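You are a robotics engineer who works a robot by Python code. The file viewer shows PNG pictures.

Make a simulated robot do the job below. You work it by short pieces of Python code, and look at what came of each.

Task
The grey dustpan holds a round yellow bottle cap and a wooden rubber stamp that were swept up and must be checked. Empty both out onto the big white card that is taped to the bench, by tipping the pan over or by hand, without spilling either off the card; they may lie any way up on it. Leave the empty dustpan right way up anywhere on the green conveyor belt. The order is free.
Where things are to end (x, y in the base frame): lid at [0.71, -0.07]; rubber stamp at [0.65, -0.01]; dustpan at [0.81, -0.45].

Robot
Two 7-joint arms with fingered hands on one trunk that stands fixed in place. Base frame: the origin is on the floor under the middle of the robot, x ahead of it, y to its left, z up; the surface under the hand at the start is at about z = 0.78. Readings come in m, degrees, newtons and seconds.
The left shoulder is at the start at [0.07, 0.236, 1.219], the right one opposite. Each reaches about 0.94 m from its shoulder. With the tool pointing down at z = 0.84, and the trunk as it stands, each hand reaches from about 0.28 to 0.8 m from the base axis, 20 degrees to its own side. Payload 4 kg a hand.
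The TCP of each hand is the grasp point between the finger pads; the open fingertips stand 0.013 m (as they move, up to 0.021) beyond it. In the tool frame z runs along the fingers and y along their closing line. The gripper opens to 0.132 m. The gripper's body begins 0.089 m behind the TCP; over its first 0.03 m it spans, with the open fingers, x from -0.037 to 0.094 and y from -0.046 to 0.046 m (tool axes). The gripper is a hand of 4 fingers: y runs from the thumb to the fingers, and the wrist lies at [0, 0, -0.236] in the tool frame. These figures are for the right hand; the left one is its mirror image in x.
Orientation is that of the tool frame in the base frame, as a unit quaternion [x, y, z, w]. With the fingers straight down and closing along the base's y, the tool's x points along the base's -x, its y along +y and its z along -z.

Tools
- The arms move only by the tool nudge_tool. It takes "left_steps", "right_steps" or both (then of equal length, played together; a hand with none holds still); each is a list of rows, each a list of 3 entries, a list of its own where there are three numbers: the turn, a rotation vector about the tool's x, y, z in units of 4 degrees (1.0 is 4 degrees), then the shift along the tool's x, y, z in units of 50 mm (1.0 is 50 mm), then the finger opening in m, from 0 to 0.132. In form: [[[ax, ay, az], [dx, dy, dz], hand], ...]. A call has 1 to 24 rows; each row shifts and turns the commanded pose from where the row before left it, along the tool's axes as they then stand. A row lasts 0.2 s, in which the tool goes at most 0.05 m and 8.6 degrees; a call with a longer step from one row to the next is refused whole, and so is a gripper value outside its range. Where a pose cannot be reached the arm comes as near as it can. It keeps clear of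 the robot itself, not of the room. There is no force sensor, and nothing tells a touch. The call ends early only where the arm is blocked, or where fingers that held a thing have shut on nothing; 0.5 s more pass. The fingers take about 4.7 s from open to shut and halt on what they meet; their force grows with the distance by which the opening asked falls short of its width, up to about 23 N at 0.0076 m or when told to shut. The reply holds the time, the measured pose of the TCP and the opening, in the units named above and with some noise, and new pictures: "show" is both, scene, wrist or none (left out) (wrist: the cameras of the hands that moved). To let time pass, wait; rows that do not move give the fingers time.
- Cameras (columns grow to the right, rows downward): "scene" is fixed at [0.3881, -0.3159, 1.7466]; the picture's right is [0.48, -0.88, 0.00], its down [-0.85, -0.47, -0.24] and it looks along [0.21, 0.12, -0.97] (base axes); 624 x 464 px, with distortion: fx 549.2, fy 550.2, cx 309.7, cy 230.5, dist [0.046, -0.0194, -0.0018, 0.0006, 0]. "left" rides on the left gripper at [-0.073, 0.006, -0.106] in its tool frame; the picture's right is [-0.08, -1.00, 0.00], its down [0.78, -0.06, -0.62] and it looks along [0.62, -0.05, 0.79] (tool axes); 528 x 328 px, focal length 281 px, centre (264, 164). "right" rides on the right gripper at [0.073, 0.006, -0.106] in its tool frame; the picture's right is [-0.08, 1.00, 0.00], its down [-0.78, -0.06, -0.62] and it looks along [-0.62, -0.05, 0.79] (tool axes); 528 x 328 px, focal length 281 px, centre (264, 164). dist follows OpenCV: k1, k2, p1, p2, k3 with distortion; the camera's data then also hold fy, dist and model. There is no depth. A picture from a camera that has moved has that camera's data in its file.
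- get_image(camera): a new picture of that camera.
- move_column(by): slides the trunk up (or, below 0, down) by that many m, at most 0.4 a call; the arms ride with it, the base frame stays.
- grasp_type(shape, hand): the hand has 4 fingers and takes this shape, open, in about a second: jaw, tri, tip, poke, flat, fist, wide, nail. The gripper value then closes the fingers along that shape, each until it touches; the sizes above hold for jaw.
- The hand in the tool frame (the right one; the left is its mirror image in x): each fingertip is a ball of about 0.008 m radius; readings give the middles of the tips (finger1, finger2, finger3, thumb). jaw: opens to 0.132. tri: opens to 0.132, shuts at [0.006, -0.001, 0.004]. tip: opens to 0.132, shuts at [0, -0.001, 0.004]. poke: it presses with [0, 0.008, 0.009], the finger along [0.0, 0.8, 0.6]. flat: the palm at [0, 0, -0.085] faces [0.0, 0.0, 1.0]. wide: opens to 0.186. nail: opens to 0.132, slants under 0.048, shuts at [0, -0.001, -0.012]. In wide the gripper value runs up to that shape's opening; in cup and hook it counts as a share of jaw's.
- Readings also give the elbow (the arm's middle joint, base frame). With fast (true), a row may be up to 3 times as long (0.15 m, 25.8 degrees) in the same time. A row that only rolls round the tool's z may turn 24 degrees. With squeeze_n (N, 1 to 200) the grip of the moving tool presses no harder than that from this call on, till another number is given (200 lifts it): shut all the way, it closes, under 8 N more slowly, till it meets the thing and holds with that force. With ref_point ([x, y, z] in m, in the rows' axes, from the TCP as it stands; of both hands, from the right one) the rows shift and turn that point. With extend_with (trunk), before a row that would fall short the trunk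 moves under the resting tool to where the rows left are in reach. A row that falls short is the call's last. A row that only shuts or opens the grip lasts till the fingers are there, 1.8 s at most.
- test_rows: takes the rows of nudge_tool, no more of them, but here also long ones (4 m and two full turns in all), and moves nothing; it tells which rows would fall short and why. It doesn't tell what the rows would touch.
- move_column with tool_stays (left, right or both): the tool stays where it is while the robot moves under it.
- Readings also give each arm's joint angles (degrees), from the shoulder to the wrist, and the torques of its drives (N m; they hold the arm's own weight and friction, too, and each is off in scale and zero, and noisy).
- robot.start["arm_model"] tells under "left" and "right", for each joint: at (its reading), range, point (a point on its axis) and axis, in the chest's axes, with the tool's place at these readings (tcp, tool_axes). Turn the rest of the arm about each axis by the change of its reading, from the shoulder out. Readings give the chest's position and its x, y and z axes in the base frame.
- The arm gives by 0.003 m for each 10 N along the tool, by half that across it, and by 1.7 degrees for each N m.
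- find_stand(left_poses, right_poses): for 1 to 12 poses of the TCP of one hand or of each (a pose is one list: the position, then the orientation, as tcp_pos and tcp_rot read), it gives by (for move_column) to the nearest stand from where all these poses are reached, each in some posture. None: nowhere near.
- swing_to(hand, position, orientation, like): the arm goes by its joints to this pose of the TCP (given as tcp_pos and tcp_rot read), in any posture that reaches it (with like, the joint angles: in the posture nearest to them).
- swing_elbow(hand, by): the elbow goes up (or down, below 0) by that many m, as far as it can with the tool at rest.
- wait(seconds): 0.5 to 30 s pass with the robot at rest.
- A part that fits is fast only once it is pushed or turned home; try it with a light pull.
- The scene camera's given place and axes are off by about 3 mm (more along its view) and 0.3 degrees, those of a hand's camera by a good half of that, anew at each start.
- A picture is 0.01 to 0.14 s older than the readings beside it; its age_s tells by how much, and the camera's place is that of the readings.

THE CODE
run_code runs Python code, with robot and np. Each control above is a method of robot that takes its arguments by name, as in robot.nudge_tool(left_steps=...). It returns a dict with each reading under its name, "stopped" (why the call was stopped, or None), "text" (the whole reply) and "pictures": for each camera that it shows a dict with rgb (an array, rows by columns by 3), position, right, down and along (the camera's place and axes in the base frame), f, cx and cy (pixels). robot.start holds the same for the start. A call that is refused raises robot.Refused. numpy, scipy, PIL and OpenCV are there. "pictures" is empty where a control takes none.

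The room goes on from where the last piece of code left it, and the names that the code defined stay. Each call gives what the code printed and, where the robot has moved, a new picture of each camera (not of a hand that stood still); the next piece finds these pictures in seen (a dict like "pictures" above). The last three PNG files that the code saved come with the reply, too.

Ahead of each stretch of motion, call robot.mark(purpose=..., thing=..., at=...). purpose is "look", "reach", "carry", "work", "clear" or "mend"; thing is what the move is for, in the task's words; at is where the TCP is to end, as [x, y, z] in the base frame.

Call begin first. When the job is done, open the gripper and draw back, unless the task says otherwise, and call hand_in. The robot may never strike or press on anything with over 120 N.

Request:
begin()

```text
The code runs in /workdir/runs/start0.
clock: 0.0
left_tcp_pos: [0.5584, -0.0062, 1.0945]
left_tcp_rot: [0.0, 1.0, 0.0, 0.0]
left_grip_width: 0.1317
left_shape: jaw
left_fingertips: [[-0.0228, 0.0743, 0.0051], [0.0008, 0.0738, 0.0048], [0.023, 0.0739, 0.0053], [-0.0007, -0.076, 0.0033]]
left_joint angles: [123.5, 2.1, -109.0, 73.6, -83.7, 36.7, -112.2]
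left_joint torques: [22.8, 4.42, 6.35, -5.04, 0.12, -0.03, -0.06]
left_elbow: [0.3673, 0.2213, 1.4034]
right_tcp_pos: [0.5345, -0.408, 1.0511]
right_tcp_rot: [0.0, 1.0, 0.0, 0.0]
right_grip_width: 0.1321
right_shape: jaw
right_fingertips: [[0.0227, 0.0736, 0.0059], [0.0004, 0.0747, 0.0049], [-0.0226, 0.0737, 0.0049], [0.0002, -0.0746, 0.0038]]
right_joint angles: [-35.3, 136.4, 29.0, 94.9, -69.8, 34.5, 37.0]
right_joint torques: [15.52, 7.73, 7.28, -5.32, 0.04, 0.07, -0.08]
right_elbow: [0.244, -0.4658, 1.4155]
trunk travel left (down, up): [-0.698, 0.242]
chest position: [0.004, -0.0016, 1.2193]
chest axes: [[1.0, 0.0002, -0.0038], [-0.0002, 1.0, 0.0015], [0.0038, -0.0015, 1.0]]
at 0 s; pictures: scene, right, left
```

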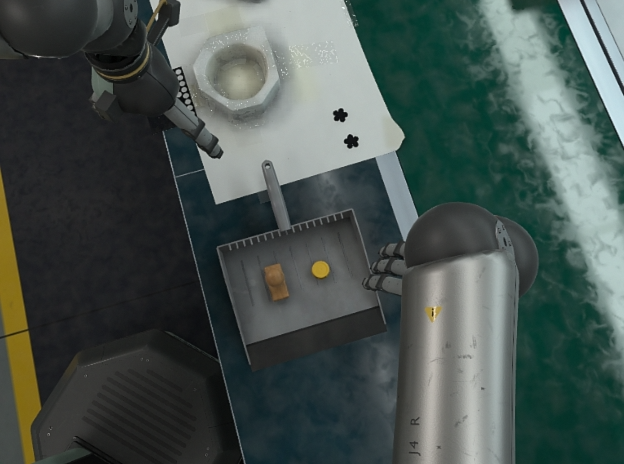

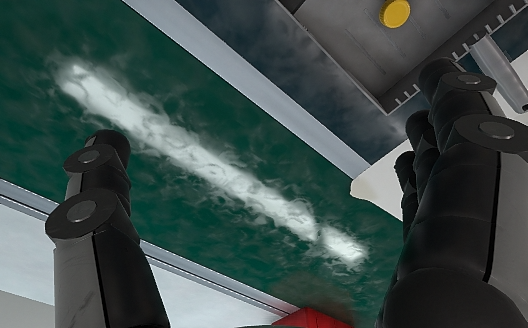

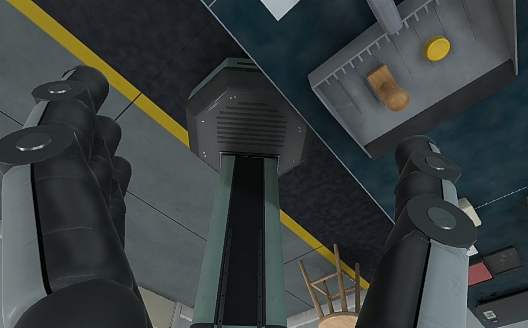

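```python
from PIL import Image
import cv2
S=robot.start
print(S.keys())
for k,p in S['pictures'].items():
    print(k,{a:b for a,b in p.items() if a!='rgb'})
    Image.fromarray(p['rgb']).resize((p['rgb'].shape[1]*2,p['rgb'].shape[0]*2),Image.LANCZOS).save(f'{k}0.png')
print(S['arm_model'])
```

```text
dict_keys(['stopped', 'text', 'clock', 'left_tcp_pos', 'left_tcp_rot', 'left_grip_width', 'left_shape', 'left_fingertips', 'left_joint angles', 'left_joint torques', 'left_elbow', 'right_tcp_pos', 'right_tcp_rot', 'right_grip_width', 'right_shape', 'right_fingertips', 'right_joint angles', 'right_joint torques', 'right_elbow', 'trunk travel left (down, up)', 'chest position', 'chest axes', 'pictures', 'arm_model'])
scene {'position': array([ 0.3881, -0.3159,  1.7466]), 'right': array([ 0.482 , -0.8762,  0.    ]), 'down': array([-0.8503, -0.4678, -0.2411]), 'along': array([ 0.2112,  0.1162, -0.9705]), 'f': 549.2, 'cx': 309.7, 'cy': 230.5, 'fy': 550.2, 'dist': array([ 0.046 , -0.0194, -0.0018,  0.0006,  0.    ]), 'model': 'radial', 'age_s': 0.066}
right {'position': array([ 0.4602, -0.4024,  1.1575]), 'right': array([ 0.0772,  0.997 , -0.    ]), 'down': array([ 0.7864, -0.0609,  0.6147]), 'along': array([ 0.6129, -0.0474, -0.7888]), 'f': 281.4, 'cx': 264.0, 'cy': 164.0, 'age_s': 0.04}
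left {'position': array([ 6.336e-01, -8.000e-04,  1.202e+00]), 'right': array([ 7.76e-02, -9.97e-01, -9.00e-04]), 'down': array([-0.784 , -0.0616,  0.6177]), 'along': array([-0.6159, -0.0473, -0.7864]), 'f': 281.4, 'cx': 264.0, 'cy': 164.0, 'age_s': 0.043}
{'left': {'at': [123.46, 2.13, -109.01, 73.59, -83.68, 36.71, -112.15], 'range': [[-66.0, 170.0], [-23.0, 147.0], [-147.0, 147.0], [2.0, 144.0], [-84.0, 84.0], [-115.0, 115.0], [-172.0, 172.0]], 'point': [[0.0654, 0.1641, 0.0003], [0.0654, 0.2374, 0.0002], [0.1521, 0.2413, 0.0579], [0.3609, 0.2209, 0.1848], [0.5063, -0.0206, 0.1803], [0.5502, -0.003, 0.1176], [0.5506, -0.0031, 0.0626]], 'axis': [[0.0, -1.0, 0.0015], [-0.5545, 0.0013, 0.8322], [-0.8316, -0.0381, -0.5541], [0.5142, 0.3243, -0.794], [-0.7384, -0.3035, -0.6022], [-0.377, 0.9262, -0.0045], [-0.0068, 0.0021, 1.0]], 'slides': [False, False, False, False, False, False, False], 'tcp': [0.5518, -0.0035, -0.1187], 'tool_axes': [[-1.0, 0.0, -0.0068], [0.0, 1.0, -0.0021], [0.0068, -0.0021, -1.0]]}, 'right': {'at': [-35.32, 136.4, 28.97, 94.87, -69.78, 34.55, 37.01], 'range': [[-66.0, 170.0], [-23.0, 147.0], [-147.0, 147.0], [2.0, 144.0], [-84.0, 84.0], [-115.0, 115.0], [-172.0, 172.0]], 'point': [[0.0654, -0.1604, 0.0008], [0.0654, -0.2337, 0.0009], [0.1088, -0.3054, 0.0627], [0.2386, -0.4619, 0.1998], [0.4975, -0.3683, 0.1393], [0.5247, -0.404, 0.0749], [0.5251, -0.4041, 0.0199]], 'axis': [[0.0, -1.0, 0.0015], [-0.8181, 0.0009, 0.5751], [0.4165, -0.6887, 0.5935], [-0.0492, 0.6348, 0.7711], [0.4921, -0.6564, 0.5718], [0.7986, 0.6019, 0.0038], [0.0065, -0.0023, -1.0]], 'slides': [False, False, False, False, False, False, False], 'tcp': [0.5263, -0.4045, -0.1614], 'tool_axes': [[-1.0, 0.0001, -0.0065], [0.0001, 1.0, -0.0023], [0.0065, -0.0023, -1.0]]}}
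at 0 s; pictures: scene0.png, right0.png, left0.png
```

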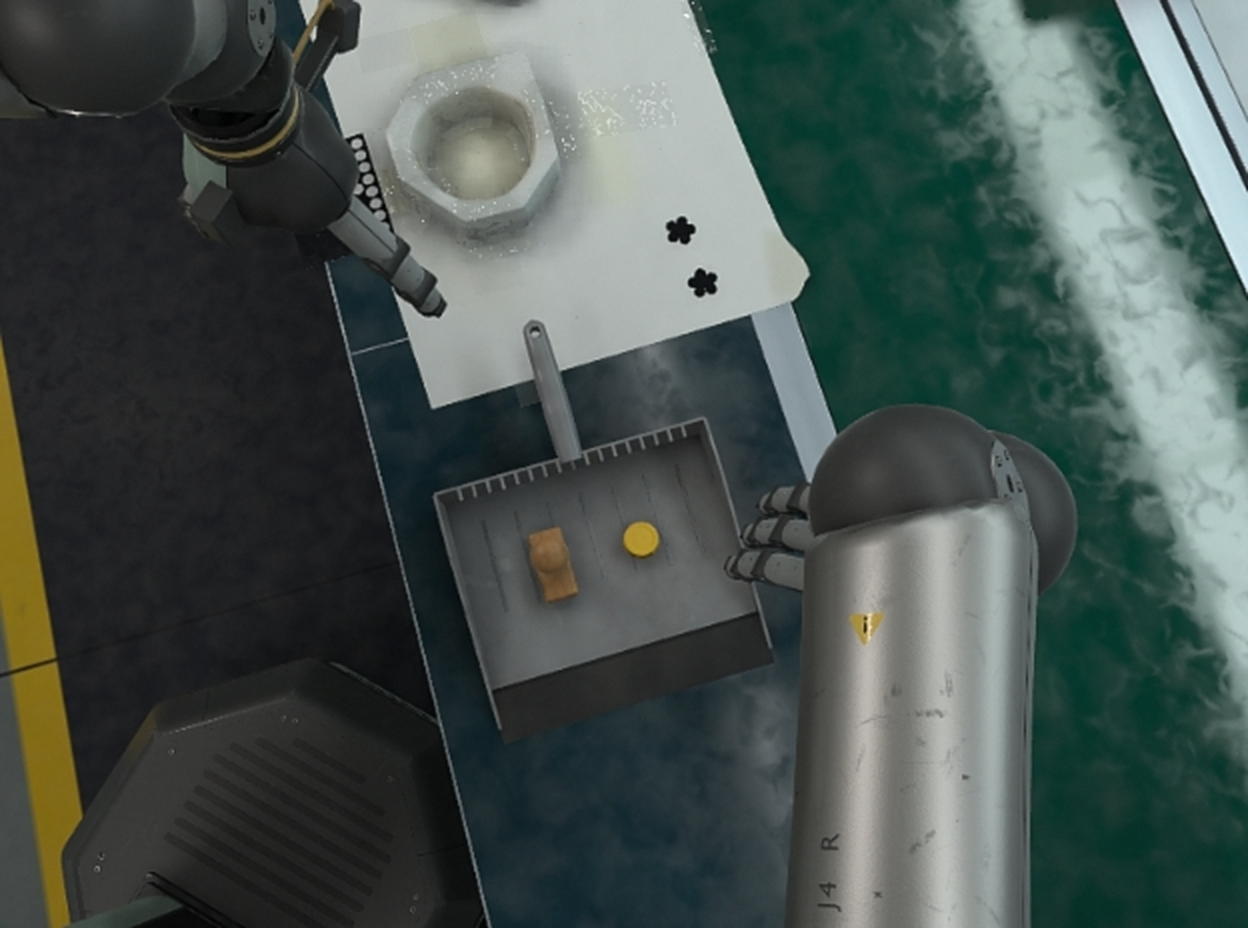

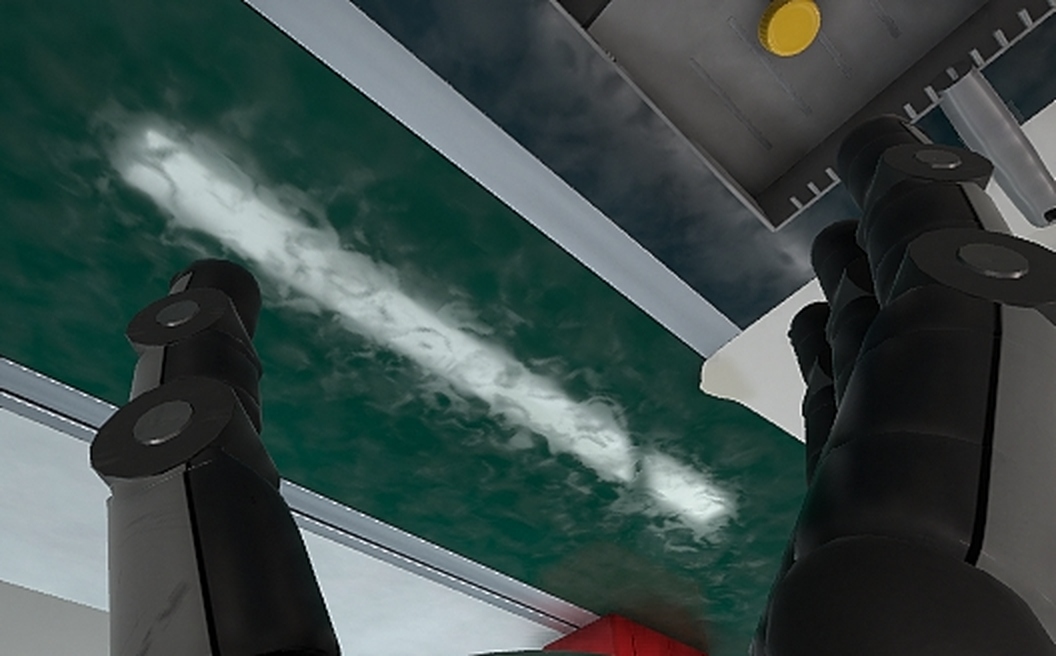

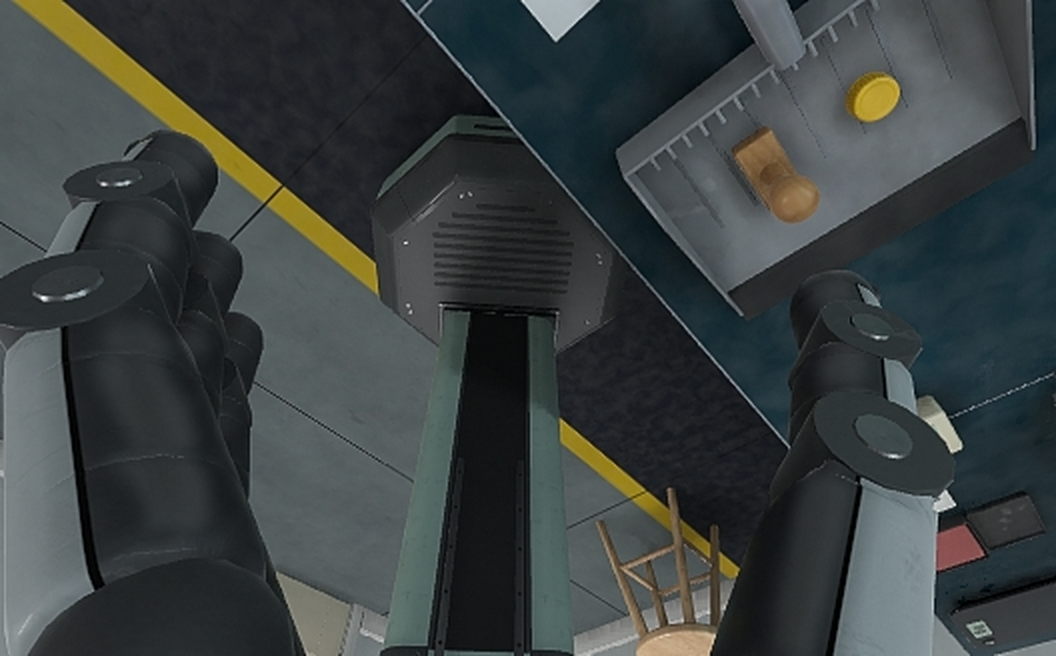

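```python
from scipy.spatial.transform import Rotation as Rot
def ray(p,u,v):
    if 'dist' in p:
        K=np.array([[p['f'],0,p['cx']],[0,p['fy'],p['cy']],[0,0,1]])
        x,y=cv2.undistortPoints(np.array([[[u,v]]],float),K,np.array(p['dist']))[0,0]
    else:
        x,y=(u-p['cx'])/p['f'],(v-p['cy'])/p['f']
    d=np.array(p['along'])+x*np.array(p['right'])+y*np.array(p['down'])
    return np.array(p['position']),d/np.linalg.norm(d)
def onz(p,u,v,z):
    o,d=ray(p,u,v); return o+d*(z-o[2])/d[2]
def proj(p,P):
    P=np.array(P,float)-p['position']
    x,y,z=P@p['right'],P@p['down'],P@p['along']
    x/=z;y/=z
    if 'dist' in p:
        k1,k2,p1,p2,k3=p['dist'];r=x*x+y*y;s=1+k1*r+k2*r*r+k3*r**3
        x,y=x*s+2*p1*x*y+p2*(r+2*x*x),y*s+p1*(r+2*y*y)+2*p2*x*y
        return np.array([p['cx']+p['f']*x,p['cy']+p['fy']*y])
    return np.array([p['cx']+p['f']*x,p['cy']+p['f']*y])
def tri(*obs):
    A=np.zeros((3,3));b=np.zeros(3);R=[]
    for p,u,v in obs:
        o,d=ray(p,u,v);M=np.eye(3)-np.outer(d,d);A+=M;b+=M@o;R.append((o,M))
    X=np.linalg.solve(A,b)
    return X.round(4),[round(float(np.linalg.norm(M@(X-o))),4) for o,M in R]
def crop(p,x0,y0,x1,y1,s,name,grid=10):
    im=Image.fromarray(p['rgb']).crop((x0,y0,x1,y1)).resize(((x1-x0)*s,(y1-y0)*s),Image.BICUBIC)
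    a=np.array(im)
    for x in range((x0//grid+1)*grid,x1,grid):
        X=int((x-x0+.5)*s);cv2.line(a,(X,0),(X,6),(255,255,0),1)
        if x%(2*grid)==0: cv2.putText(a,str(x),(X-12,18),0,.4,(255,255,0),1)
    for y in range((y0//grid+1)*grid,y1,grid):
        Y=int((y-y0+.5)*s);cv2.line(a,(0,Y),(6,Y),(255,255,0),1)
        if y%(2*grid)==0: cv2.putText(a,str(y),(8,Y+4),0,.4,(255,255,0),1)
    Image.fromarray(a).save(name)
sc,L0,R0=[S['pictures'][k] for k in('scene','left','right')]
crop(sc,200,145,410,380,5,'a.png')
crop(L0,290,0,528,170,5,'b.png')
crop(R0,270,0,528,130,5,'c.png')
for t in [(0.71,-0.07),(0.65,-0.01),(0.81,-0.45)]:
    print(t,proj(sc,[*t,0.78]))
print('cap',tri((sc,320.5,269.5),(L0,437.5,47.5),(R0,396,12)))
print('knob',tri((sc,274,277),(L0,397,99)))
print('card corner',tri((sc,216,204),(L0,278,21)))
```

```text
(0.71, -0.07) [277.64673744 147.5413196 ]
(0.65, -0.01) [233.88433873 159.34637331]
(0.81, -0.45) [484.83108356 195.97415059]
cap (array([ 0.5383, -0.2526,  0.7894]), [0.0052, 0.001, 0.0043])
knob (array([ 0.4842, -0.1935,  0.8492]), [0.0022, 0.0022])
card corner (array([ 0.5557, -0.0271,  0.7912]), [0.0026, 0.0026])
at 0 s; pictures: a.png, b.png, c.png
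```

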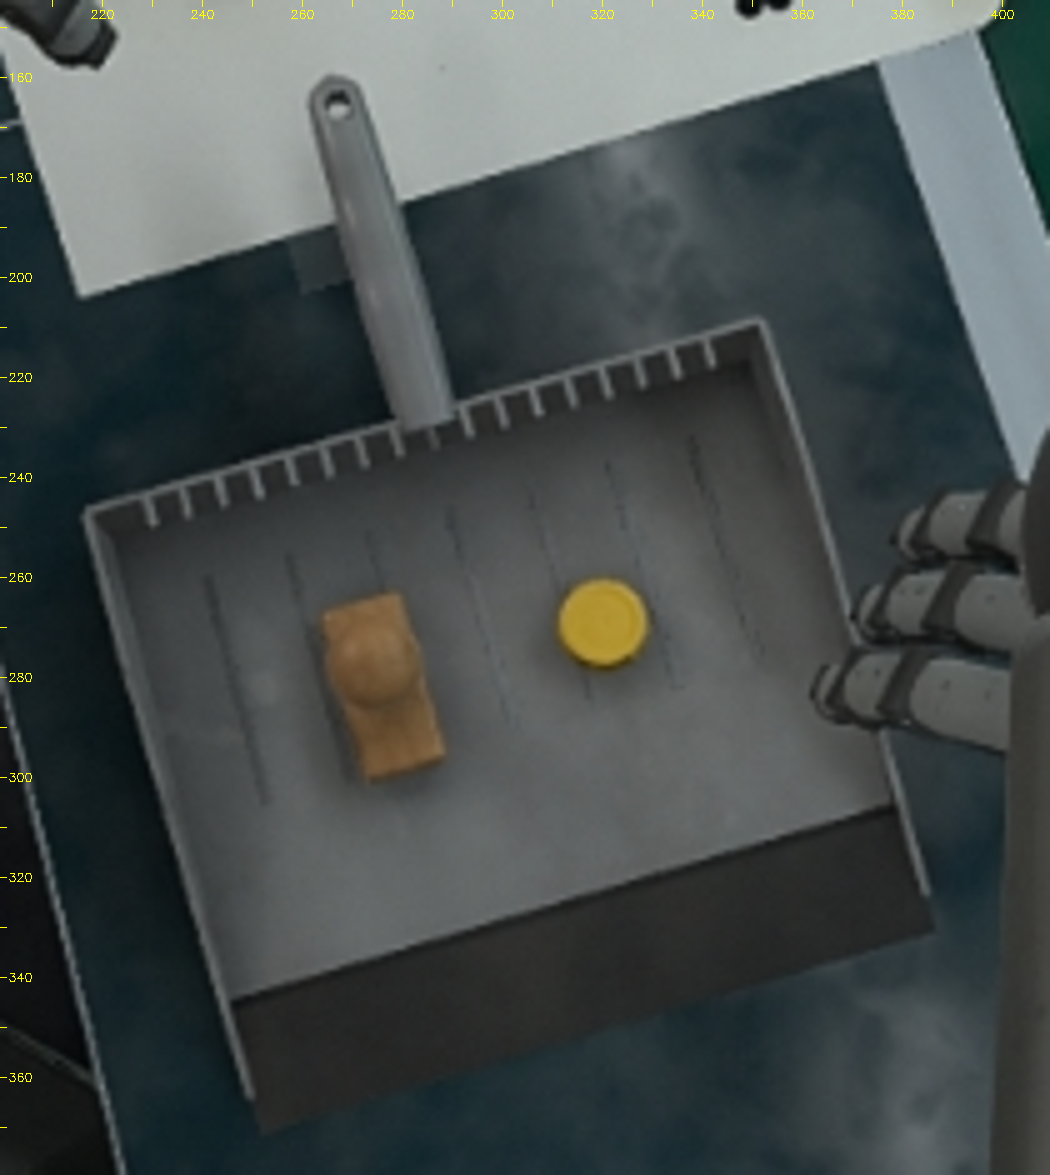

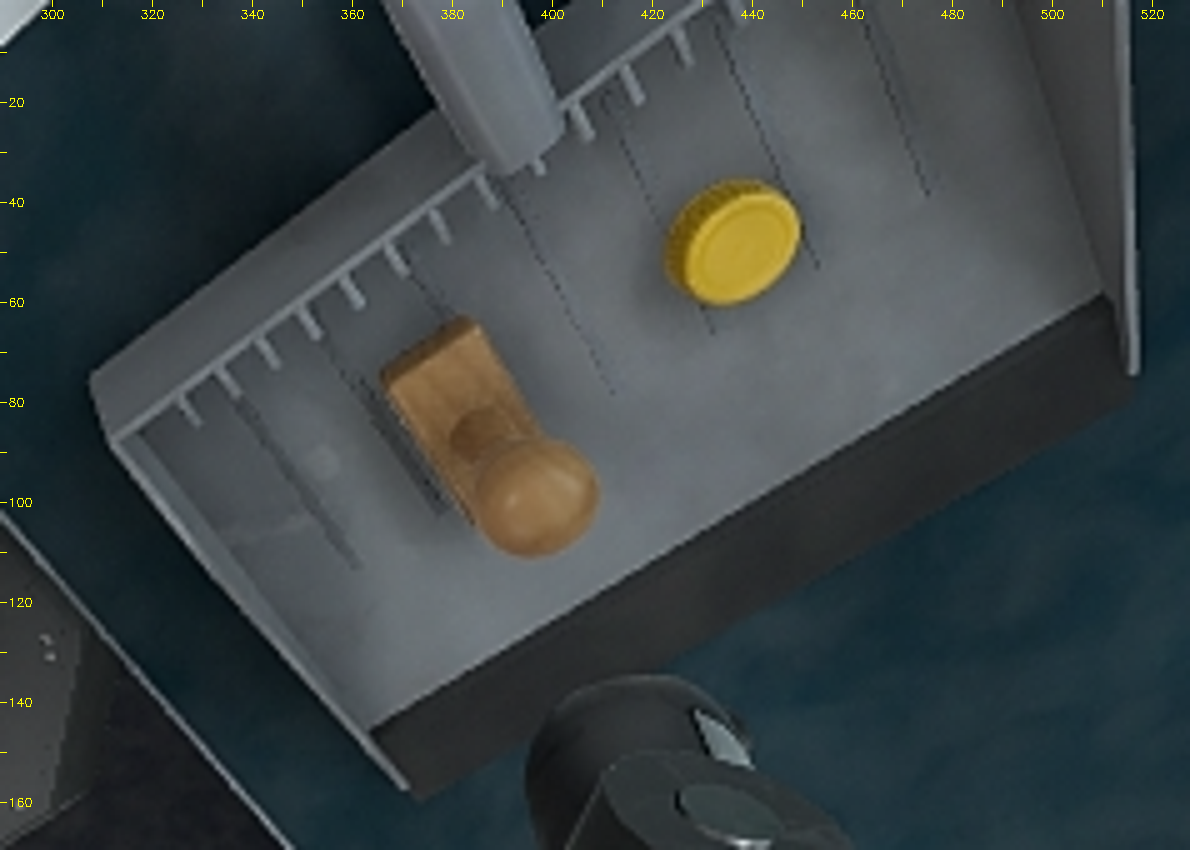

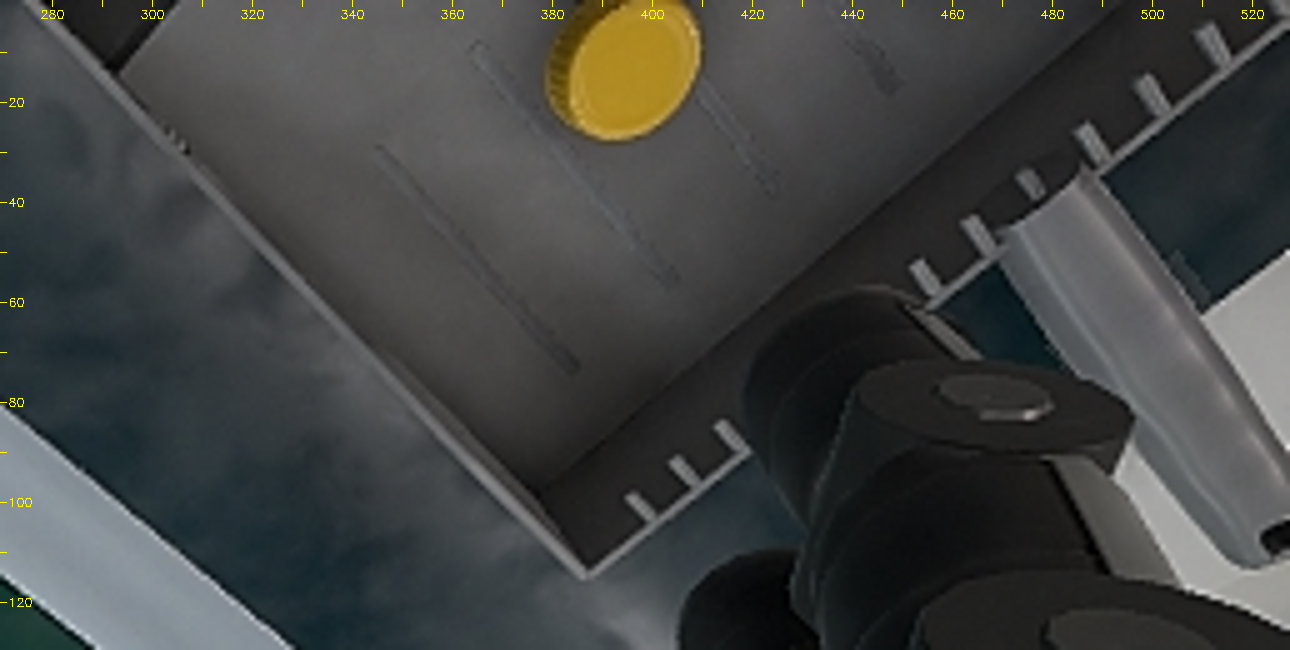

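```python
def A(X,Y): return (sc,200+X/5-.5,145+Y/5-.5)
def B(X,Y): return (L0,290+X/5-.5,Y/5-.5)
def C(X,Y): return (R0,270+X/5-.5,Y/5-.5)
pts={
'cap top':[A(603,621),B(742,248),C(634,67)],
'backL top':[A(86,513),B(111,440)],
'backR top':[A(763,320),C(585,577)],
'lipL':[A(262,1135),B(418,801)],
'lipR':[A(936,930),B(1137,395)],
'rubL':[A(232,1001),B(370,731)],
'rubR':[A(893,804),B(1104,292),C(118,75)],
'wall tipL':[A(250,1098),B(408,790)],
'wall tipR':[A(928,894),B(1134,374)],
'handle root':[A(428,424),B(530,155),C(1045,202)],
'hole':[A(337,101),C(1280,540)],
'knob':[A(372,657),B(538,496)],
'stamp c1':[A(321,611),B(386,385)],
'stamp c2':[A(399,593),B(476,328)],
}
for k,v in pts.items(): print(k,tri(*v))
print(tri(B(742,248),C(634,67)),tri(B(1104,292),C(118,75)))
for n,(u,v) in dict(cardBL=(216,204),cardBR=(398,150),cardTR=(345,0),cardTL=(150,0),railA=(376,157),railB=(395,151),railC=(404,241),railD=(417,215),far1=(558,0),far2=(624,148),bowl=(240,85),fl1=(340,115),fl2=(351,141),edge1=(176,177),edge2=(243,462)).items():
    print(n,onz(sc,u,v,0.78).round(3))
for n,(u,v) in dict(railA=(370,165),railB=(353,179),railC=(177,0),railD=(123,0),far1=(0,178),far2=(277,316),red=(305,308),red2=(350,326),red3=(272,325)).items():
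    print(n,onz(R0,u,v,0.78).round(3))
crop(sc,140,0,420,210,4,'a.png')
```

```text
cap top (array([ 0.5381, -0.2523,  0.7926]), [0.0059, 0.0021, 0.0041])
backL top (array([ 0.4839, -0.0799,  0.8314]), [0.0023, 0.0023])
backR top (array([ 0.6617, -0.2485,  0.8073]), [0.0028, 0.0028])
lipL (array([ 0.333 , -0.2311,  0.7819]), [0.0028, 0.0028])
lipR (array([ 0.5035, -0.4013,  0.7817]), [0.0032, 0.0032])
rubL (array([ 0.3666, -0.2005,  0.7883]), [0.0025, 0.0025])
rubR (array([ 0.532 , -0.371 ,  0.7819]), [0.0058, 0.0025, 0.0038])
wall tipL (array([ 0.342 , -0.2222,  0.7883]), [0.0025, 0.0025])
wall tipR (array([ 0.5117, -0.3926,  0.7862]), [0.004, 0.004])
handle root (array([ 0.5644, -0.169 ,  0.8267]), [0.0054, 0.0029, 0.0031])
hole (array([ 0.6538, -0.0804,  0.8274]), [0.003, 0.003])
knob (array([ 0.4854, -0.1927,  0.8509]), [0.0023, 0.0023])
stamp c1 (array([ 0.4958, -0.1622,  0.8034]), [0.0028, 0.0028])
stamp c2 (array([ 0.5141, -0.1828,  0.8032]), [0.0031, 0.0031])
(array([ 0.535 , -0.2535,  0.7903]), [0.0004, 0.0004]) (array([ 0.529 , -0.3725,  0.7792]), [0.0001, 0.0001])
cardBL [ 0.559 -0.026  0.78 ]
cardBR [ 0.814 -0.27   0.78 ]
cardTR [ 1.048 -0.033  0.78 ]
cardTL [0.859 0.308 0.78 ]
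railA [ 0.782 -0.241  0.78 ]
railB [ 0.81  -0.266  0.78 ]
railC [ 0.663 -0.358  0.78 ]
railD [ 0.718 -0.358  0.78 ]
far1 [ 1.248 -0.406  0.78 ]
far2 [ 1.017 -0.635  0.78 ]
bowl [0.787 0.057 0.78 ]
fl1 [ 0.825 -0.142  0.78 ]
fl2 [ 0.788 -0.185  0.78 ]
edge1 [0.568 0.066 0.78 ]
edge2 [ 0.205 -0.292  0.78 ]
railA [ 0.77  -0.245  0.78 ]
railB [ 0.799 -0.27   0.78 ]
railC [ 0.503 -0.508  0.78 ]
railD [ 0.498 -0.571  0.78 ]
far1 [ 0.749 -0.893  0.78 ]
far2 [ 1.321 -0.431  0.78 ]
red [ 1.277 -0.349  0.78 ]
red2 [ 1.406 -0.21   0.78 ]
red3 [ 1.38  -0.449  0.78 ]
at 0 s; pictures: a.png
```

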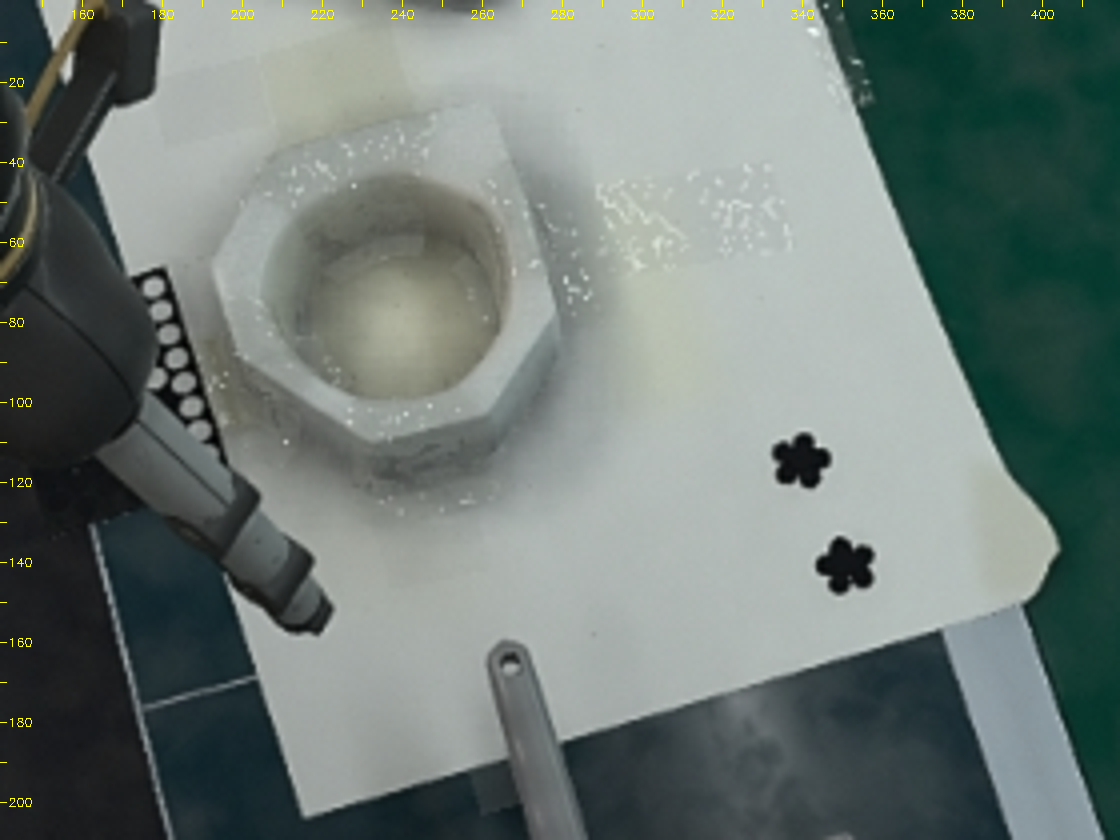

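```python
R_DOWN=Rot.from_quat([0,1,0,0])
def ori(yaw,tilt=0,tdir=0):
    # yaw about base z; tilt: fingers lean toward base direction tdir
    ax=np.array([np.sin(np.radians(tdir)),-np.cos(np.radians(tdir)),0])
    return Rot.from_rotvec(ax*np.radians(tilt))*Rot.from_euler('z',yaw,degrees=True)*R_DOWN
def pose(p,R): return [*map(float,p),*map(float,R.as_quat())]
print(ori(0,20,0).apply([0,0,1]))
for n,h,p,R in [('stamp pick','left',[.483,-.194,.855],ori(0)),('stamp put','left',[.65,-.01,.853],ori(0)),
  ('cap pick','right',[.535,-.2535,.80],ori(-45)),('cap put','right',[.71,-.07,.80],ori(-135)),
  ('handle','right',[.595,-.14,.83],ori(-135)),('pan135','right',[.70,-.47,.83],ori(0)),('pan150','right',[.71,-.50,.83],ori(15)),('pan180','right',[.73,-.545,.83],ori(45)),('pan0','right',[.90,-.37,.83],ori(-135))]:
    r=robot.find_stand(**{h+'_poses':[pose(p,R)]}); print(n,r['text'])
r=robot.test_rows(left_steps=[[[0,0,10],[2,0,0],0.1]]); print(r)
im=robot.get_image(camera='scene'); print(im['text'])
s1=im['pictures']['scene']
d=np.abs(s1['rgb'].astype(int)-sc['rgb'].astype(int)).sum(2); print(d.mean(), d[0:200,450:560].mean())
Image.fromarray(np.clip(d*4,0,255).astype('uint8')).save('a.png')
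```

```text
[ 0.34202014  0.         -0.93969262]
stamp pick by: -0.1
stamp put by: -0.1
cap pick by: 0.0
cap put by: -0.1
handle by: 0.1
pan135 by: None
pan150 by: None
pan180 by: None
pan0 by: None
{'stopped': None, 'text': 'every row is in reach\nleft fingertips at the last pose, as now bent (base frame): [[0.524, 0.036, 1.091], [0.506, 0.051, 1.091], [0.489, 0.066, 1.091], [0.41, -0.064, 1.092]]', 'every row is in reach': '', 'left fingertips at the last pose, as now bent (base frame)': [[0.524, 0.036, 1.091], [0.506, 0.051, 1.091], [0.489, 0.066, 1.091], [0.41, -0.064, 1.092]], 'pictures': {}}
taken
2.453104277188329 2.441590909090909
at 0 s; pictures: scene, a.png
```

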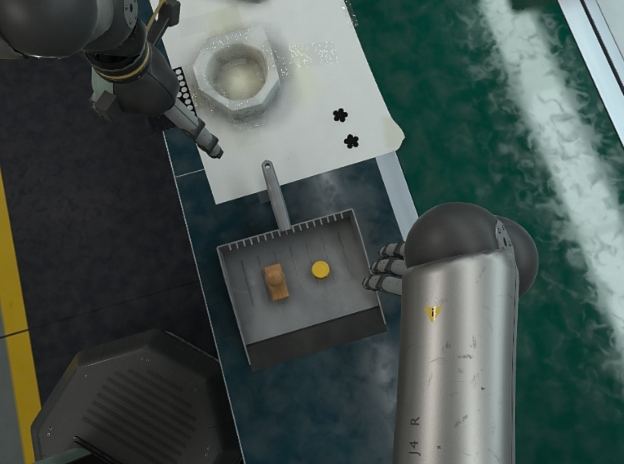

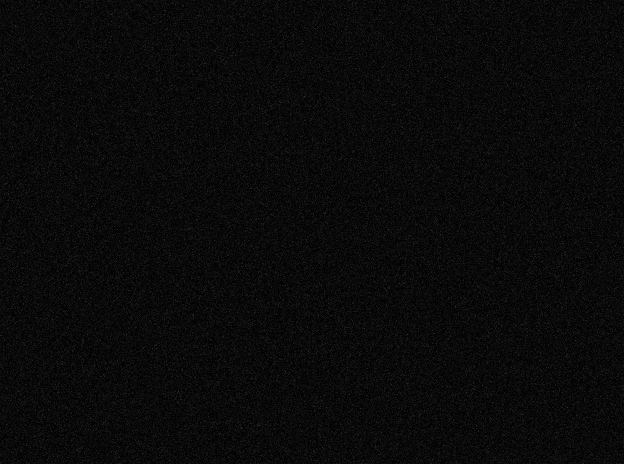

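```python
from scipy.optimize import least_squares
AM=S['arm_model']; CH0=np.array(S['chest position']); CA=np.array(S['chest axes']).T
def rodr(a,t):
    K=np.array([[0,-a[2],a[1]],[a[2],0,-a[0]],[-a[1],a[0],0]]);return np.eye(3)+np.sin(t)*K+(1-np.cos(t))*K@K
MM={h:dict(at=np.array(m['at']),ax=np.array(m['axis'])/np.linalg.norm(m['axis'],axis=1)[:,None],pt=np.array(m['point']),tcp=np.array(m['tcp']),R=np.array(m['tool_axes']).T,rg=np.array(m['range'])) for h,m in AM.items()}
def fk(h,q,dz=0,full=False):
    m=MM[h];R=np.eye(3);t=np.zeros(3);P=[]
    for i in range(7):
        P.append(R@m['pt'][i]+t)
        Ri=rodr(m['ax'][i],np.radians(q[i]-m['at'][i]))
        t=t+R@(m['pt'][i]-Ri@m['pt'][i]);R=R@Ri
    o=CH0+[0,0,dz]
    p=CA@(R@m['tcp']+t)+o;Rt=CA@R@m['R']
    if full: return p,Rt,np.array([CA@x+o for x in P])
    return p,Rt
for h in MM: print(fk(h,MM[h]['at'])[0],S[h+'_tcp_pos'])
def ik(h,p,R,dz=0,q0=None,n=1,margin=2,w=1e-5):
    m=MM[h];Rm=R.as_matrix();out=[];rng=np.random.default_rng(0)
    lo,hi=m['rg'][:,0]+margin,m['rg'][:,1]-margin
    for k in range(n):
        qs=np.clip(m['at'] if q0 is None else q0,lo+.01,hi-.01) if k==0 else rng.uniform(lo,hi)
        def f(q):
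            a,b=fk(h,q,dz);return np.r_[a-p,0.2*cv2.Rodrigues(b@Rm.T)[0].ravel(),w*(q-qs)]
        r=least_squares(f,qs,bounds=(lo,hi),max_nfev=60)
        out.append((round(float(np.linalg.norm(r.fun[:6])),4),r.x.round(0)))
    return sorted(out,key=lambda x:x[0])
import time;t=time.time()
for n,h,p,R in [('stamp pick','left',[.483,-.194,.855],ori(0)),('stamp put','left',[.65,-.01,.853],ori(0)),
  ('cap pick','right',[.535,-.2535,.80],ori(-45)),('cap put','right',[.71,-.07,.80],ori(-135)),
  ('handle','right',[.595,-.14,.83],ori(-135)),('pan135','right',[.70,-.47,.83],ori(0)),('pan90','right',[.72,-.36,.83],ori(-45))]:
    for dz in (0,-.1,-.2):
        print(n,dz,ik(h,np.array(p),R,dz,n=1), ik(h,np.array(p),R,dz,n=4)[0])
print(time.time()-t)
```

```text
[ 0.55534964 -0.00481159  1.09849791] [0.5584, -0.0062, 1.0945]
[ 0.52976758 -0.40575264  1.05529331] [0.5345, -0.408, 1.0511]
stamp pick 0 [(0.0074, array([  87.,  -21.,  -97.,   55.,  -82.,    1., -103.]))] (0.0074, array([  87.,  -21.,  -97.,   55.,  -82.,    1., -103.]))
stamp pick -0.1 [(0.0059, array([ 103.,  -21., -100.,   61.,  -82.,   18.,  -98.]))] (0.0059, array([ 103.,  -21., -100.,   61.,  -82.,   18.,  -98.]))
stamp pick -0.2 [(0.0085, array([ 120.,  -21., -104.,   62.,  -79.,   36.,  -96.]))] (0.0085, array([ 120.,  -21., -104.,   62.,  -79.,   36.,  -96.]))
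stamp put 0 [(0.0, array([  95.,  -12., -126.,   39.,  -68.,   31., -124.]))] (0.0, array([  95.,  -12., -126.,   39.,  -68.,   31., -124.]))
stamp put -0.1 [(0.0, array([ 107.,  -11., -127.,   45.,  -72.,   40., -123.]))] (0.0, array([ 107.,  -11., -127.,   45.,  -72.,   40., -123.]))
stamp put -0.2 [(0.0, array([ 119.,  -15., -138.,   45.,  -68.,   58., -121.]))] (0.0, array([ 119.,  -15., -138.,   45.,  -68.,   58., -121.]))
cap pick 0 [(0.0297, array([-64., 145.,  30., 105., -37.,   9., 109.]))] (0.0297, array([-64., 145.,  30., 105., -37.,   9., 109.]))
cap pick -0.1 [(0.0, array([-61., 144.,  45., 102., -58.,  17., 107.]))] (0.0, array([-61., 144.,  45., 102., -58.,  17., 107.]))
cap pick -0.2 [(0.0, array([-51., 143.,  49., 103., -68.,  26., 105.]))] (0.0, array([-51., 143.,  49., 103., -68.,  26., 105.]))
cap put 0 [(0.2094, array([-64., 145.,  38.,  99., -24.,   7., 170.]))] (0.0068, array([ 85., -15., 145.,  19.,  55.,  48., -68.]))
cap put -0.1 [(0.174, array([-64., 145.,  50.,  93., -39.,  15., 170.]))] (0.0039, array([ 95., -16., 145.,  23.,  67.,  50., -61.]))
cap put -0.2 [(0.1505, array([-64., 145.,  63.,  87., -54.,  21., 170.]))] (0.0099, array([106., -16., 145.,  26.,  77.,  51., -54.]))
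handle 0 [(0.1367, array([-64., 145.,  40.,  99., -38.,  17., 170.]))] (0.0379, array([104., -21., 145.,  67.,  57.,  32., -91.]))
handle -0.1 [(0.1079, array([-64., 145.,  56.,  91., -60.,  27., 170.]))] (0.04, array([115., -21., 145.,  70.,  66.,  39., -87.]))
handle -0.2 [(0.0861, array([-64., 145.,  71.,  85., -78.,  29., 170.]))] (0.033, array([125., -21., 145.,  69.,  75.,  46., -79.]))
pan135 0 [(0.0651, array([-64., 145.,  13.,  72., -23.,  28.,  47.]))] (0.0, array([  57.,   17.,   11.,   37.,   -0.,  -95., -110.]))
pan135 -0.1 [(0.0368, array([-64., 145.,  27.,  60., -46.,  37.,  32.]))] (0.0, array([  61.,   18.,   14.,   45.,  -11., -108., -101.]))
pan135 -0.2 [(0.0351, array([-64., 145.,  46.,  48., -74.,  33.,  12.]))] (0.0, array([  82.,   18.,  -17.,   21.,   56., -113., -160.]))
pan90 0 [(0.0821, array([-64., 145.,  25.,  80., -28.,  21.,  96.]))] (0.0054, array([  88.,   12., -145.,   20.,  -59.,   49.,   70.]))
pan90 -0.1 [(0.0531, array([-64., 145.,  39.,  70., -50.,  27.,  85.]))] (0.0049, array([  99.,   12., -145.,   24.,  -70.,   51.,   63.]))
pan90 -0.2 [(0.0475, array([-64., 145.,  57.,  61., -73.,  25.,  72.]))] (0.0104, array([ 108.,   10.,  145.,   26.,   76.,   59., -170.]))
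2.250539541244507
at 0 s; pictures: none, as the robot has not moved
```

```python
def fkJ(h,q,dz=0):
    m=MM[h];R=CA.copy();t=CH0+[0,0,dz];P=np.zeros((7,3));Ax=np.zeros((7,3))
    for i in range(7):
        P[i]=R@m['pt'][i]+t;Ax[i]=R@m['ax'][i]
        Ri=cv2.Rodrigues(m['ax'][i]*np.radians(q[i]-m['at'][i]))[0]
        t=t+R@(m['pt'][i]-Ri@m['pt'][i]);R=R@Ri
    p=R@m['tcp']+t+OFF[h]
    return p,R@m['R'],np.vstack([np.cross(Ax,p-P).T,0.2*Ax.T]),P
OFF={h:np.array(S[h+'_tcp_pos'])-fk(h,MM[h]['at'])[0] for h in MM}
def ik1(h,p,Rm,dz,q,margin=2,it=60):
    m=MM[h];lo,hi=m['rg'][:,0]+margin,m['rg'][:,1]-margin;q=np.clip(np.array(q,float),lo,hi)
    for k in range(it):
        a,b,J,_=fkJ(h,q,dz);e=np.r_[p-a,0.2*cv2.Rodrigues(Rm@b.T)[0].ravel()];n=np.linalg.norm(e)
        if n<2e-4: break
        for _ in range(3):
            d=np.degrees(J.T@np.linalg.solve(J@J.T+(1e-5+.02*n)*np.eye(6),e))
            bad=((q<=lo)&(d<0))|((q>=hi)&(d>0))
            if not bad.any(): break
            J[:,bad]=0
        d*=min(1,30/(np.abs(d).max()+1e-9));q=np.clip(q+d,lo,hi)
    return n,q
def marg(h,q): m=MM[h];return np.minimum(q-m['rg'][:,0],m['rg'][:,1]-q).min()
def sols(h,p,R,dz,n=25):
    rng=np.random.default_rng(1);m=MM[h];out=[]
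    for k in range(n):
        e,q=ik1(h,np.array(p),R.as_matrix(),dz,m['at'] if k==0 else rng.uniform(m['rg'][:,0],m['rg'][:,1]),it=40)
        if e<1e-3: out.append(q)
    out.sort(key=lambda q:-marg(h,q));res=[]
    for q in out:
        if all(np.abs(q-r).max()>70 for r in res): res.append(q)
    return [q.round().astype(int).tolist() for q in res]
t=time.time()
for n,h,p in [('cap pick','right',[.535,-.2535,.80]),('cap put','right',[.71,-.07,.80]),('stamp pick','right',[.483,-.194,.855]),('stamp put','right',[.65,-.01,.853]),('handle','right',[.595,-.14,.83]),('pan135','right',[.70,-.47,.83])]:
    for yaw in (45,-135):
      for dz in (.2,.1,0,-.1):
        print(n,yaw,dz,sols(h,p,ori(yaw),dz))
print(time.time()-t)
```

```text
cap pick 45 0.2 [[69, 31, -114, 69, -52, -5, -5], [21, -9, 5, 65, 64, -79, 160], [81, -19, 143, 73, 34, 6, 74]]
cap pick 45 0.1 [[85, 36, -121, 86, -56, -2, 6]]
cap pick 45 0 [[103, 37, -129, 97, -57, 6, 14]]
cap pick 45 -0.1 [[113, 40, -124, 102, -68, 13, 15], [-59, 145, 43, 104, -57, 18, 19]]
cap pick -135 0.2 [[15, 5, 5, 71, -43, -85, 82], [60, 33, -96, 66, -59, -14, 166], [82, -18, 144, 73, 34, 7, -107], [80, 24, -138, 72, -37, 5, -170]]
cap pick -135 0.1 [[13, -3, 9, 91, -19, -104, 56], [97, 27, -145, 89, -39, 7, -163], [57, 39, -73, 80, -80, -24, 170]]
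cap pick -135 0 [[106, 35, -135, 98, -53, 8, -164]]
cap pick -135 -0.1 [[117, 38, -131, 103, -62, 15, -163], [-59, 145, 43, 104, -57, 18, -161]]
cap put 45 0.2 []
cap put 45 0.1 []
cap put 45 0 [[63, -8, -8, 23, -48, -85, -77]]
cap put 45 -0.1 [[68, -11, 9, 29, -62, -104, -66], [97, -13, -145, 26, -65, 53, 3]]
cap put -135 0.2 []
cap put -135 0.1 []
cap put -135 0 [[62, -8, -7, 26, -46, -87, 101]]
cap put -135 -0.1 [[60, -13, 7, 43, -43, -109, 95], [82, -21, 6, 4, 68, -80, -2]]
stamp pick 45 0.2 [[78, 31, -120, 90, -54, -10, 14]]
stamp pick 45 0.1 [[90, 36, -117, 103, -63, -6, 21]]
stamp pick 45 0 [[108, 36, -124, 112, -63, 5, 28]]
stamp pick 45 -0.1 [[119, 38, -118, 115, -72, 16, 29], [-55, 145, 53, 116, -64, 19, 31]]
stamp pick -135 0.2 [[4, -3, 1, 94, -24, -99, 68], [82, 29, -126, 91, -50, -8, -163]]
stamp pick -135 0.1 [[92, 35, -121, 103, -61, -5, -158]]
stamp pick -135 0 [[103, 38, -116, 111, -70, 3, -154]]
stamp pick -135 -0.1 [[110, 40, -107, 114, -81, 13, -153], [-55, 145, 53, 116, -64, 19, -149]]
stamp put 45 0.2 [[53, -13, -21, 18, -27, -69, -87]]
stamp put 45 0.1 [[83, -13, -126, 29, -65, 25, 5], [44, -14, -10, 49, -33, -95, -85], [76, -19, 121, 4, 71, 33, 140]]
stamp put 45 0 [[95, -7, -119, 44, -72, 24, 9], [45, -18, -4, 62, -28, -111, -92]]
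stamp put 45 -0.1 [[113, -8, -135, 57, -59, 44, 23]]
stamp put -135 0.2 [[52, -13, -20, 20, -25, -70, 92]]
stamp put -135 0.1 [[48, -13, -9, 41, -50, -92, 110], [84, -13, -130, 33, -61, 28, -170], [76, -19, 121, 4, 71, 33, -40]]
stamp put -135 0 [[100, -8, -133, 52, -59, 34, -159], [44, -17, -10, 63, -14, -110, 77]]
stamp put -135 -0.1 [[108, -7, -125, 51, -71, 37, -166]]
handle 45 0.2 [[74, 10, -121, 53, -54, 6, 4], [40, 7, -27, 46, -68, -66, -52], [34, -17, 2, 48, 64, -73, 170]]
handle 45 0.1 [[86, 17, -118, 70, -61, 6, 11], [35, -13, 19, 62, -82, -111, -63]]
handle 45 0 [[104, 16, -130, 82, -56, 18, 22]]
handle 45 -0.1 [[115, 18, -127, 86, -63, 25, 21]]
handle -135 0.2 [[31, 1, -10, 55, -50, -82, 103], [59, 13, -80, 45, -69, -22, 160], [77, 9, -129, 55, -49, 11, -170]]
handle -135 0.1 [[25, -6, -4, 78, -18, -104, 69], [97, 9, -142, 75, -41, 18, -154]]
handle -135 0 [[106, 15, -133, 83, -53, 20, -156]]
handle -135 -0.1 [[109, 21, -117, 84, -72, 20, -163]]
pan135 45 0.2 []
pan135 45 0.1 []
pan135 45 0 [[63, 15, 6, 28, 41, -92, 169], [75, 25, -4, 4, -48, -76, -111]]
pan135 45 -0.1 [[84, 14, 5, 4, 62, -87, 148]]
pan135 -135 0.2 []
pan135 -135 0.1 []
pan135 -135 0 [[62, 22, 12, 27, -42, -91, 62]]
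pan135 -135 -0.1 [[70, 21, 21, 28, -57, -106, 73], [84, 14, 4, 5, 62, -87, -32]]
6.741824150085449
at 0 s; pictures: none, as the robot has not moved
```

```python
qB=[104,16,-130,82,-56,18,22]
def unit(a): return np.array([np.cos(np.radians(a)),np.sin(np.radians(a)),0])
for th,c1 in ((135,(.842,-.47)),(150,(.842,-.468)),(165,(.835,-.455)),(180,(.833,-.445))):
  for tilt in (0,10,15,20,25,30):
    row=[]
    for dz in (0,-.1):
        g=np.array([*c1,.825])+.145*unit(45+th)
        e0,q0=ik1('right',np.array([.593,-.141,.825]),ori(45,tilt,225).as_matrix(),dz,qB)
        e,q=ik1('right',g,ori(45+th,tilt,225+th).as_matrix(),dz,[95,25,-130,40,-56,28,-140],it=150)
        row.append((round(e0,3),round(e,3),q.round().astype(int).tolist()))
    print(th,tilt,*row)
for yaw in (0,25,45):
  for tilt in (0,5,10):
    print('cap',yaw,tilt,[ (round(e,3),q.round().astype(int).tolist()) for e,q in [ik1('right',np.array([.714,-.076,.80]),ori(yaw,tilt,yaw).as_matrix(),dz,qB,it=150) for dz in (0,-.1)]])
for tilt in (0,5,10,15):
    print('stamp',tilt,[(round(e,3),q.round().astype(int).tolist()) for e,q in [ik1('left',np.array(p),ori(0,tilt,-45).as_matrix(),0,MM['left']['at'],it=150) for p in ([.483,-.194,.855],[.65,-.01,.853])]])
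for X,Y in [(215,275),(235,360),(370,442),(488,415),(555,315),(490,105),(265,155)]:
    print(onz(sc,140+X/4-.5,Y/4-.5,.83).round(3))
```

```text
135 0 (np.float64(0.0), np.float64(0.008), [85, 19, -145, 14, -61, 52, -167]) (np.float64(0.0), np.float64(0.007), [100, 23, -145, 27, -69, 48, -170])
135 10 (np.float64(0.0), np.float64(0.0), [97, 36, -135, 49, -50, 26, -156]) (np.float64(0.0), np.float64(0.0), [109, 37, -136, 53, -59, 29, -159])
135 15 (np.float64(0.0), np.float64(0.0), [98, 42, -132, 58, -46, 18, -155]) (np.float64(0.0), np.float64(0.0), [110, 43, -133, 62, -56, 21, -156])
135 20 (np.float64(0.0), np.float64(0.0), [99, 47, -130, 65, -42, 11, -154]) (np.float64(0.0), np.float64(0.0), [111, 49, -130, 70, -53, 14, -155])
135 25 (np.float64(0.006), np.float64(0.0), [98, 52, -128, 71, -38, 5, -155]) (np.float64(0.009), np.float64(0.0), [111, 54, -129, 76, -49, 7, -154])
135 30 (np.float64(0.021), np.float64(0.0), [98, 56, -127, 76, -33, -1, -155]) (np.float64(0.024), np.float64(0.0), [111, 58, -127, 81, -45, 2, -155])
150 0 (np.float64(0.0), np.float64(0.024), [94, 29, -145, 35, -49, 41, -170]) (np.float64(0.0), np.float64(0.033), [108, 33, -145, 47, -57, 37, -170])
150 10 (np.float64(0.0), np.float64(0.0), [95, 34, -144, 39, -42, 40, -170]) (np.float64(0.0), np.float64(0.01), [110, 38, -145, 51, -50, 37, -170])
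150 15 (np.float64(0.0), np.float64(0.0), [97, 40, -140, 48, -39, 32, -170]) (np.float64(0.0), np.float64(0.001), [112, 41, -145, 55, -46, 35, -170])
150 20 (np.float64(0.0), np.float64(0.0), [98, 46, -137, 55, -35, 25, -170]) (np.float64(0.0), np.float64(0.0), [113, 46, -142, 61, -43, 29, -170])
150 25 (np.float64(0.006), np.float64(0.0), [99, 50, -135, 61, -31, 21, -170]) (np.float64(0.009), np.float64(0.0), [114, 52, -140, 66, -40, 23, -170])
150 30 (np.float64(0.021), np.float64(0.0), [99, 54, -135, 65, -25, 17, -170]) (np.float64(0.024), np.float64(0.0), [115, 56, -139, 71, -35, 19, -170])
165 0 (np.float64(0.0), np.float64(0.063), [97, 35, -145, 45, -42, 32, -170]) (np.float64(0.0), np.float64(0.073), [111, 37, -145, 56, -52, 28, -170])
165 10 (np.float64(0.0), np.float64(0.046), [96, 38, -145, 43, -32, 37, -170]) (np.float64(0.0), np.float64(0.059), [112, 42, -145, 57, -44, 30, -170])
165 15 (np.float64(0.0), np.float64(0.038), [93, 39, -145, 39, -25, 42, -170]) (np.float64(0.0), np.float64(0.053), [112, 44, -145, 57, -40, 32, -170])
165 20 (np.float64(0.0), np.float64(0.025), [76, 31, -145, 4, -13, 68, -170]) (np.float64(0.0), np.float64(0.048), [111, 46, -145, 57, -35, 33, -170])
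165 25 (np.float64(0.006), np.float64(0.023), [91, 43, -145, 39, -13, 46, -170]) (np.float64(0.009), np.float64(0.043), [110, 49, -145, 57, -29, 36, -170])
165 30 (np.float64(0.021), np.float64(0.017), [93, 47, -145, 44, -8, 42, -170]) (np.float64(0.024), np.float64(0.038), [108, 51, -145, 54, -21, 41, -170])
180 0 (np.float64(0.0), np.float64(0.092), [74, 33, -145, 4, -2, 68, -170]) (np.float64(0.0), np.float64(0.131), [109, 31, -145, 49, -53, 32, -170])
180 10 (np.float64(0.0), np.float64(0.06), [74, 33, -145, 4, 1, 68, -170]) (np.float64(0.0), np.float64(0.074), [82, 36, -145, 4, 2, 78, -170])
180 15 (np.float64(0.0), np.float64(0.043), [74, 34, -145, 4, 3, 68, -170]) (np.float64(0.0), np.float64(0.057), [82, 36, -145, 4, 3, 78, -170])
180 20 (np.float64(0.0), np.float64(0.027), [74, 34, -145, 4, 5, 68, -170]) (np.float64(0.0), np.float64(0.04), [82, 36, -145, 4, 4, 78, -170])
180 25 (np.float64(0.006), np.float64(0.013), [74, 34, -145, 4, 6, 68, -170]) (np.float64(0.009), np.float64(0.023), [82, 36, -145, 4, 5, 78, -170])
180 30 (np.float64(0.021), np.float64(0.008), [79, 38, -145, 15, 9, 62, -170]) (np.float64(0.024), np.float64(0.008), [84, 35, -145, 4, -2, 78, -170])
cap 0 0 [(np.float64(0.007), [85, -14, -145, 17, -59, 47, 48]), (np.float64(0.001), [97, -12, -145, 27, -64, 53, 48])]
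cap 0 5 [(np.float64(0.0), [88, -8, -133, 29, -60, 31, 48]), (np.float64(0.0), [100, -4, -128, 39, -67, 32, 49])]
cap 0 10 [(np.float64(0.0), [91, -1, -125, 45, -58, 17, 53]), (np.float64(0.0), [101, 2, -123, 52, -64, 20, 55])]
cap 25 0 [(np.float64(0.007), [85, -14, -145, 17, -59, 47, 23]), (np.float64(0.001), [97, -12, -145, 27, -64, 53, 23])]
cap 25 5 [(np.float64(0.0), [90, -6, -135, 34, -55, 33, 28]), (np.float64(0.0), [101, -3, -131, 43, -62, 35, 28])]
cap 25 10 [(np.float64(0.0), [92, 2, -128, 48, -52, 21, 31]), (np.float64(0.0), [103, 4, -126, 56, -58, 25, 32])]
cap 45 0 [(np.float64(0.007), [88, -11, -145, 26, -54, 45, 9]), (np.float64(0.001), [97, -12, -145, 27, -64, 53, 3])]
cap 45 5 [(np.float64(0.0), [90, -6, -138, 35, -52, 37, 11]), (np.float64(0.0), [102, -3, -135, 44, -58, 40, 11])]
cap 45 10 [(np.float64(0.0), [93, 2, -132, 47, -47, 27, 13]), (np.float64(0.0), [104, 5, -129, 55, -54, 31, 14])]
stamp 0 [(np.float64(0.006), [88, -21, -97, 56, -82, 2, -102]), (np.float64(0.0), [97, -11, -128, 44, -66, 32, -120])]
stamp 5 [(np.float64(0.0), [99, -20, -113, 68, -65, 14, -89]), (np.float64(0.0), [98, -3, -122, 56, -61, 23, -116])]
stamp 10 [(np.float64(0.0), [99, -16, -111, 76, -62, 6, -86]), (np.float64(0.0), [98, 3, -119, 65, -57, 16, -113])]
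stamp 15 [(np.float64(0.0), [98, -13, -111, 82, -59, -1, -83]), (np.float64(0.0), [98, 8, -117, 72, -53, 10, -111])]
[0.753 0.13  0.83 ]
[0.721 0.1   0.83 ]
[0.716 0.025 0.83 ]
[ 0.754 -0.015  0.83 ]
[ 0.812 -0.017  0.83 ]
[0.891 0.063 0.83 ]
[0.817 0.142 0.83 ]
at 0 s; pictures: none, as the robot has not moved
```

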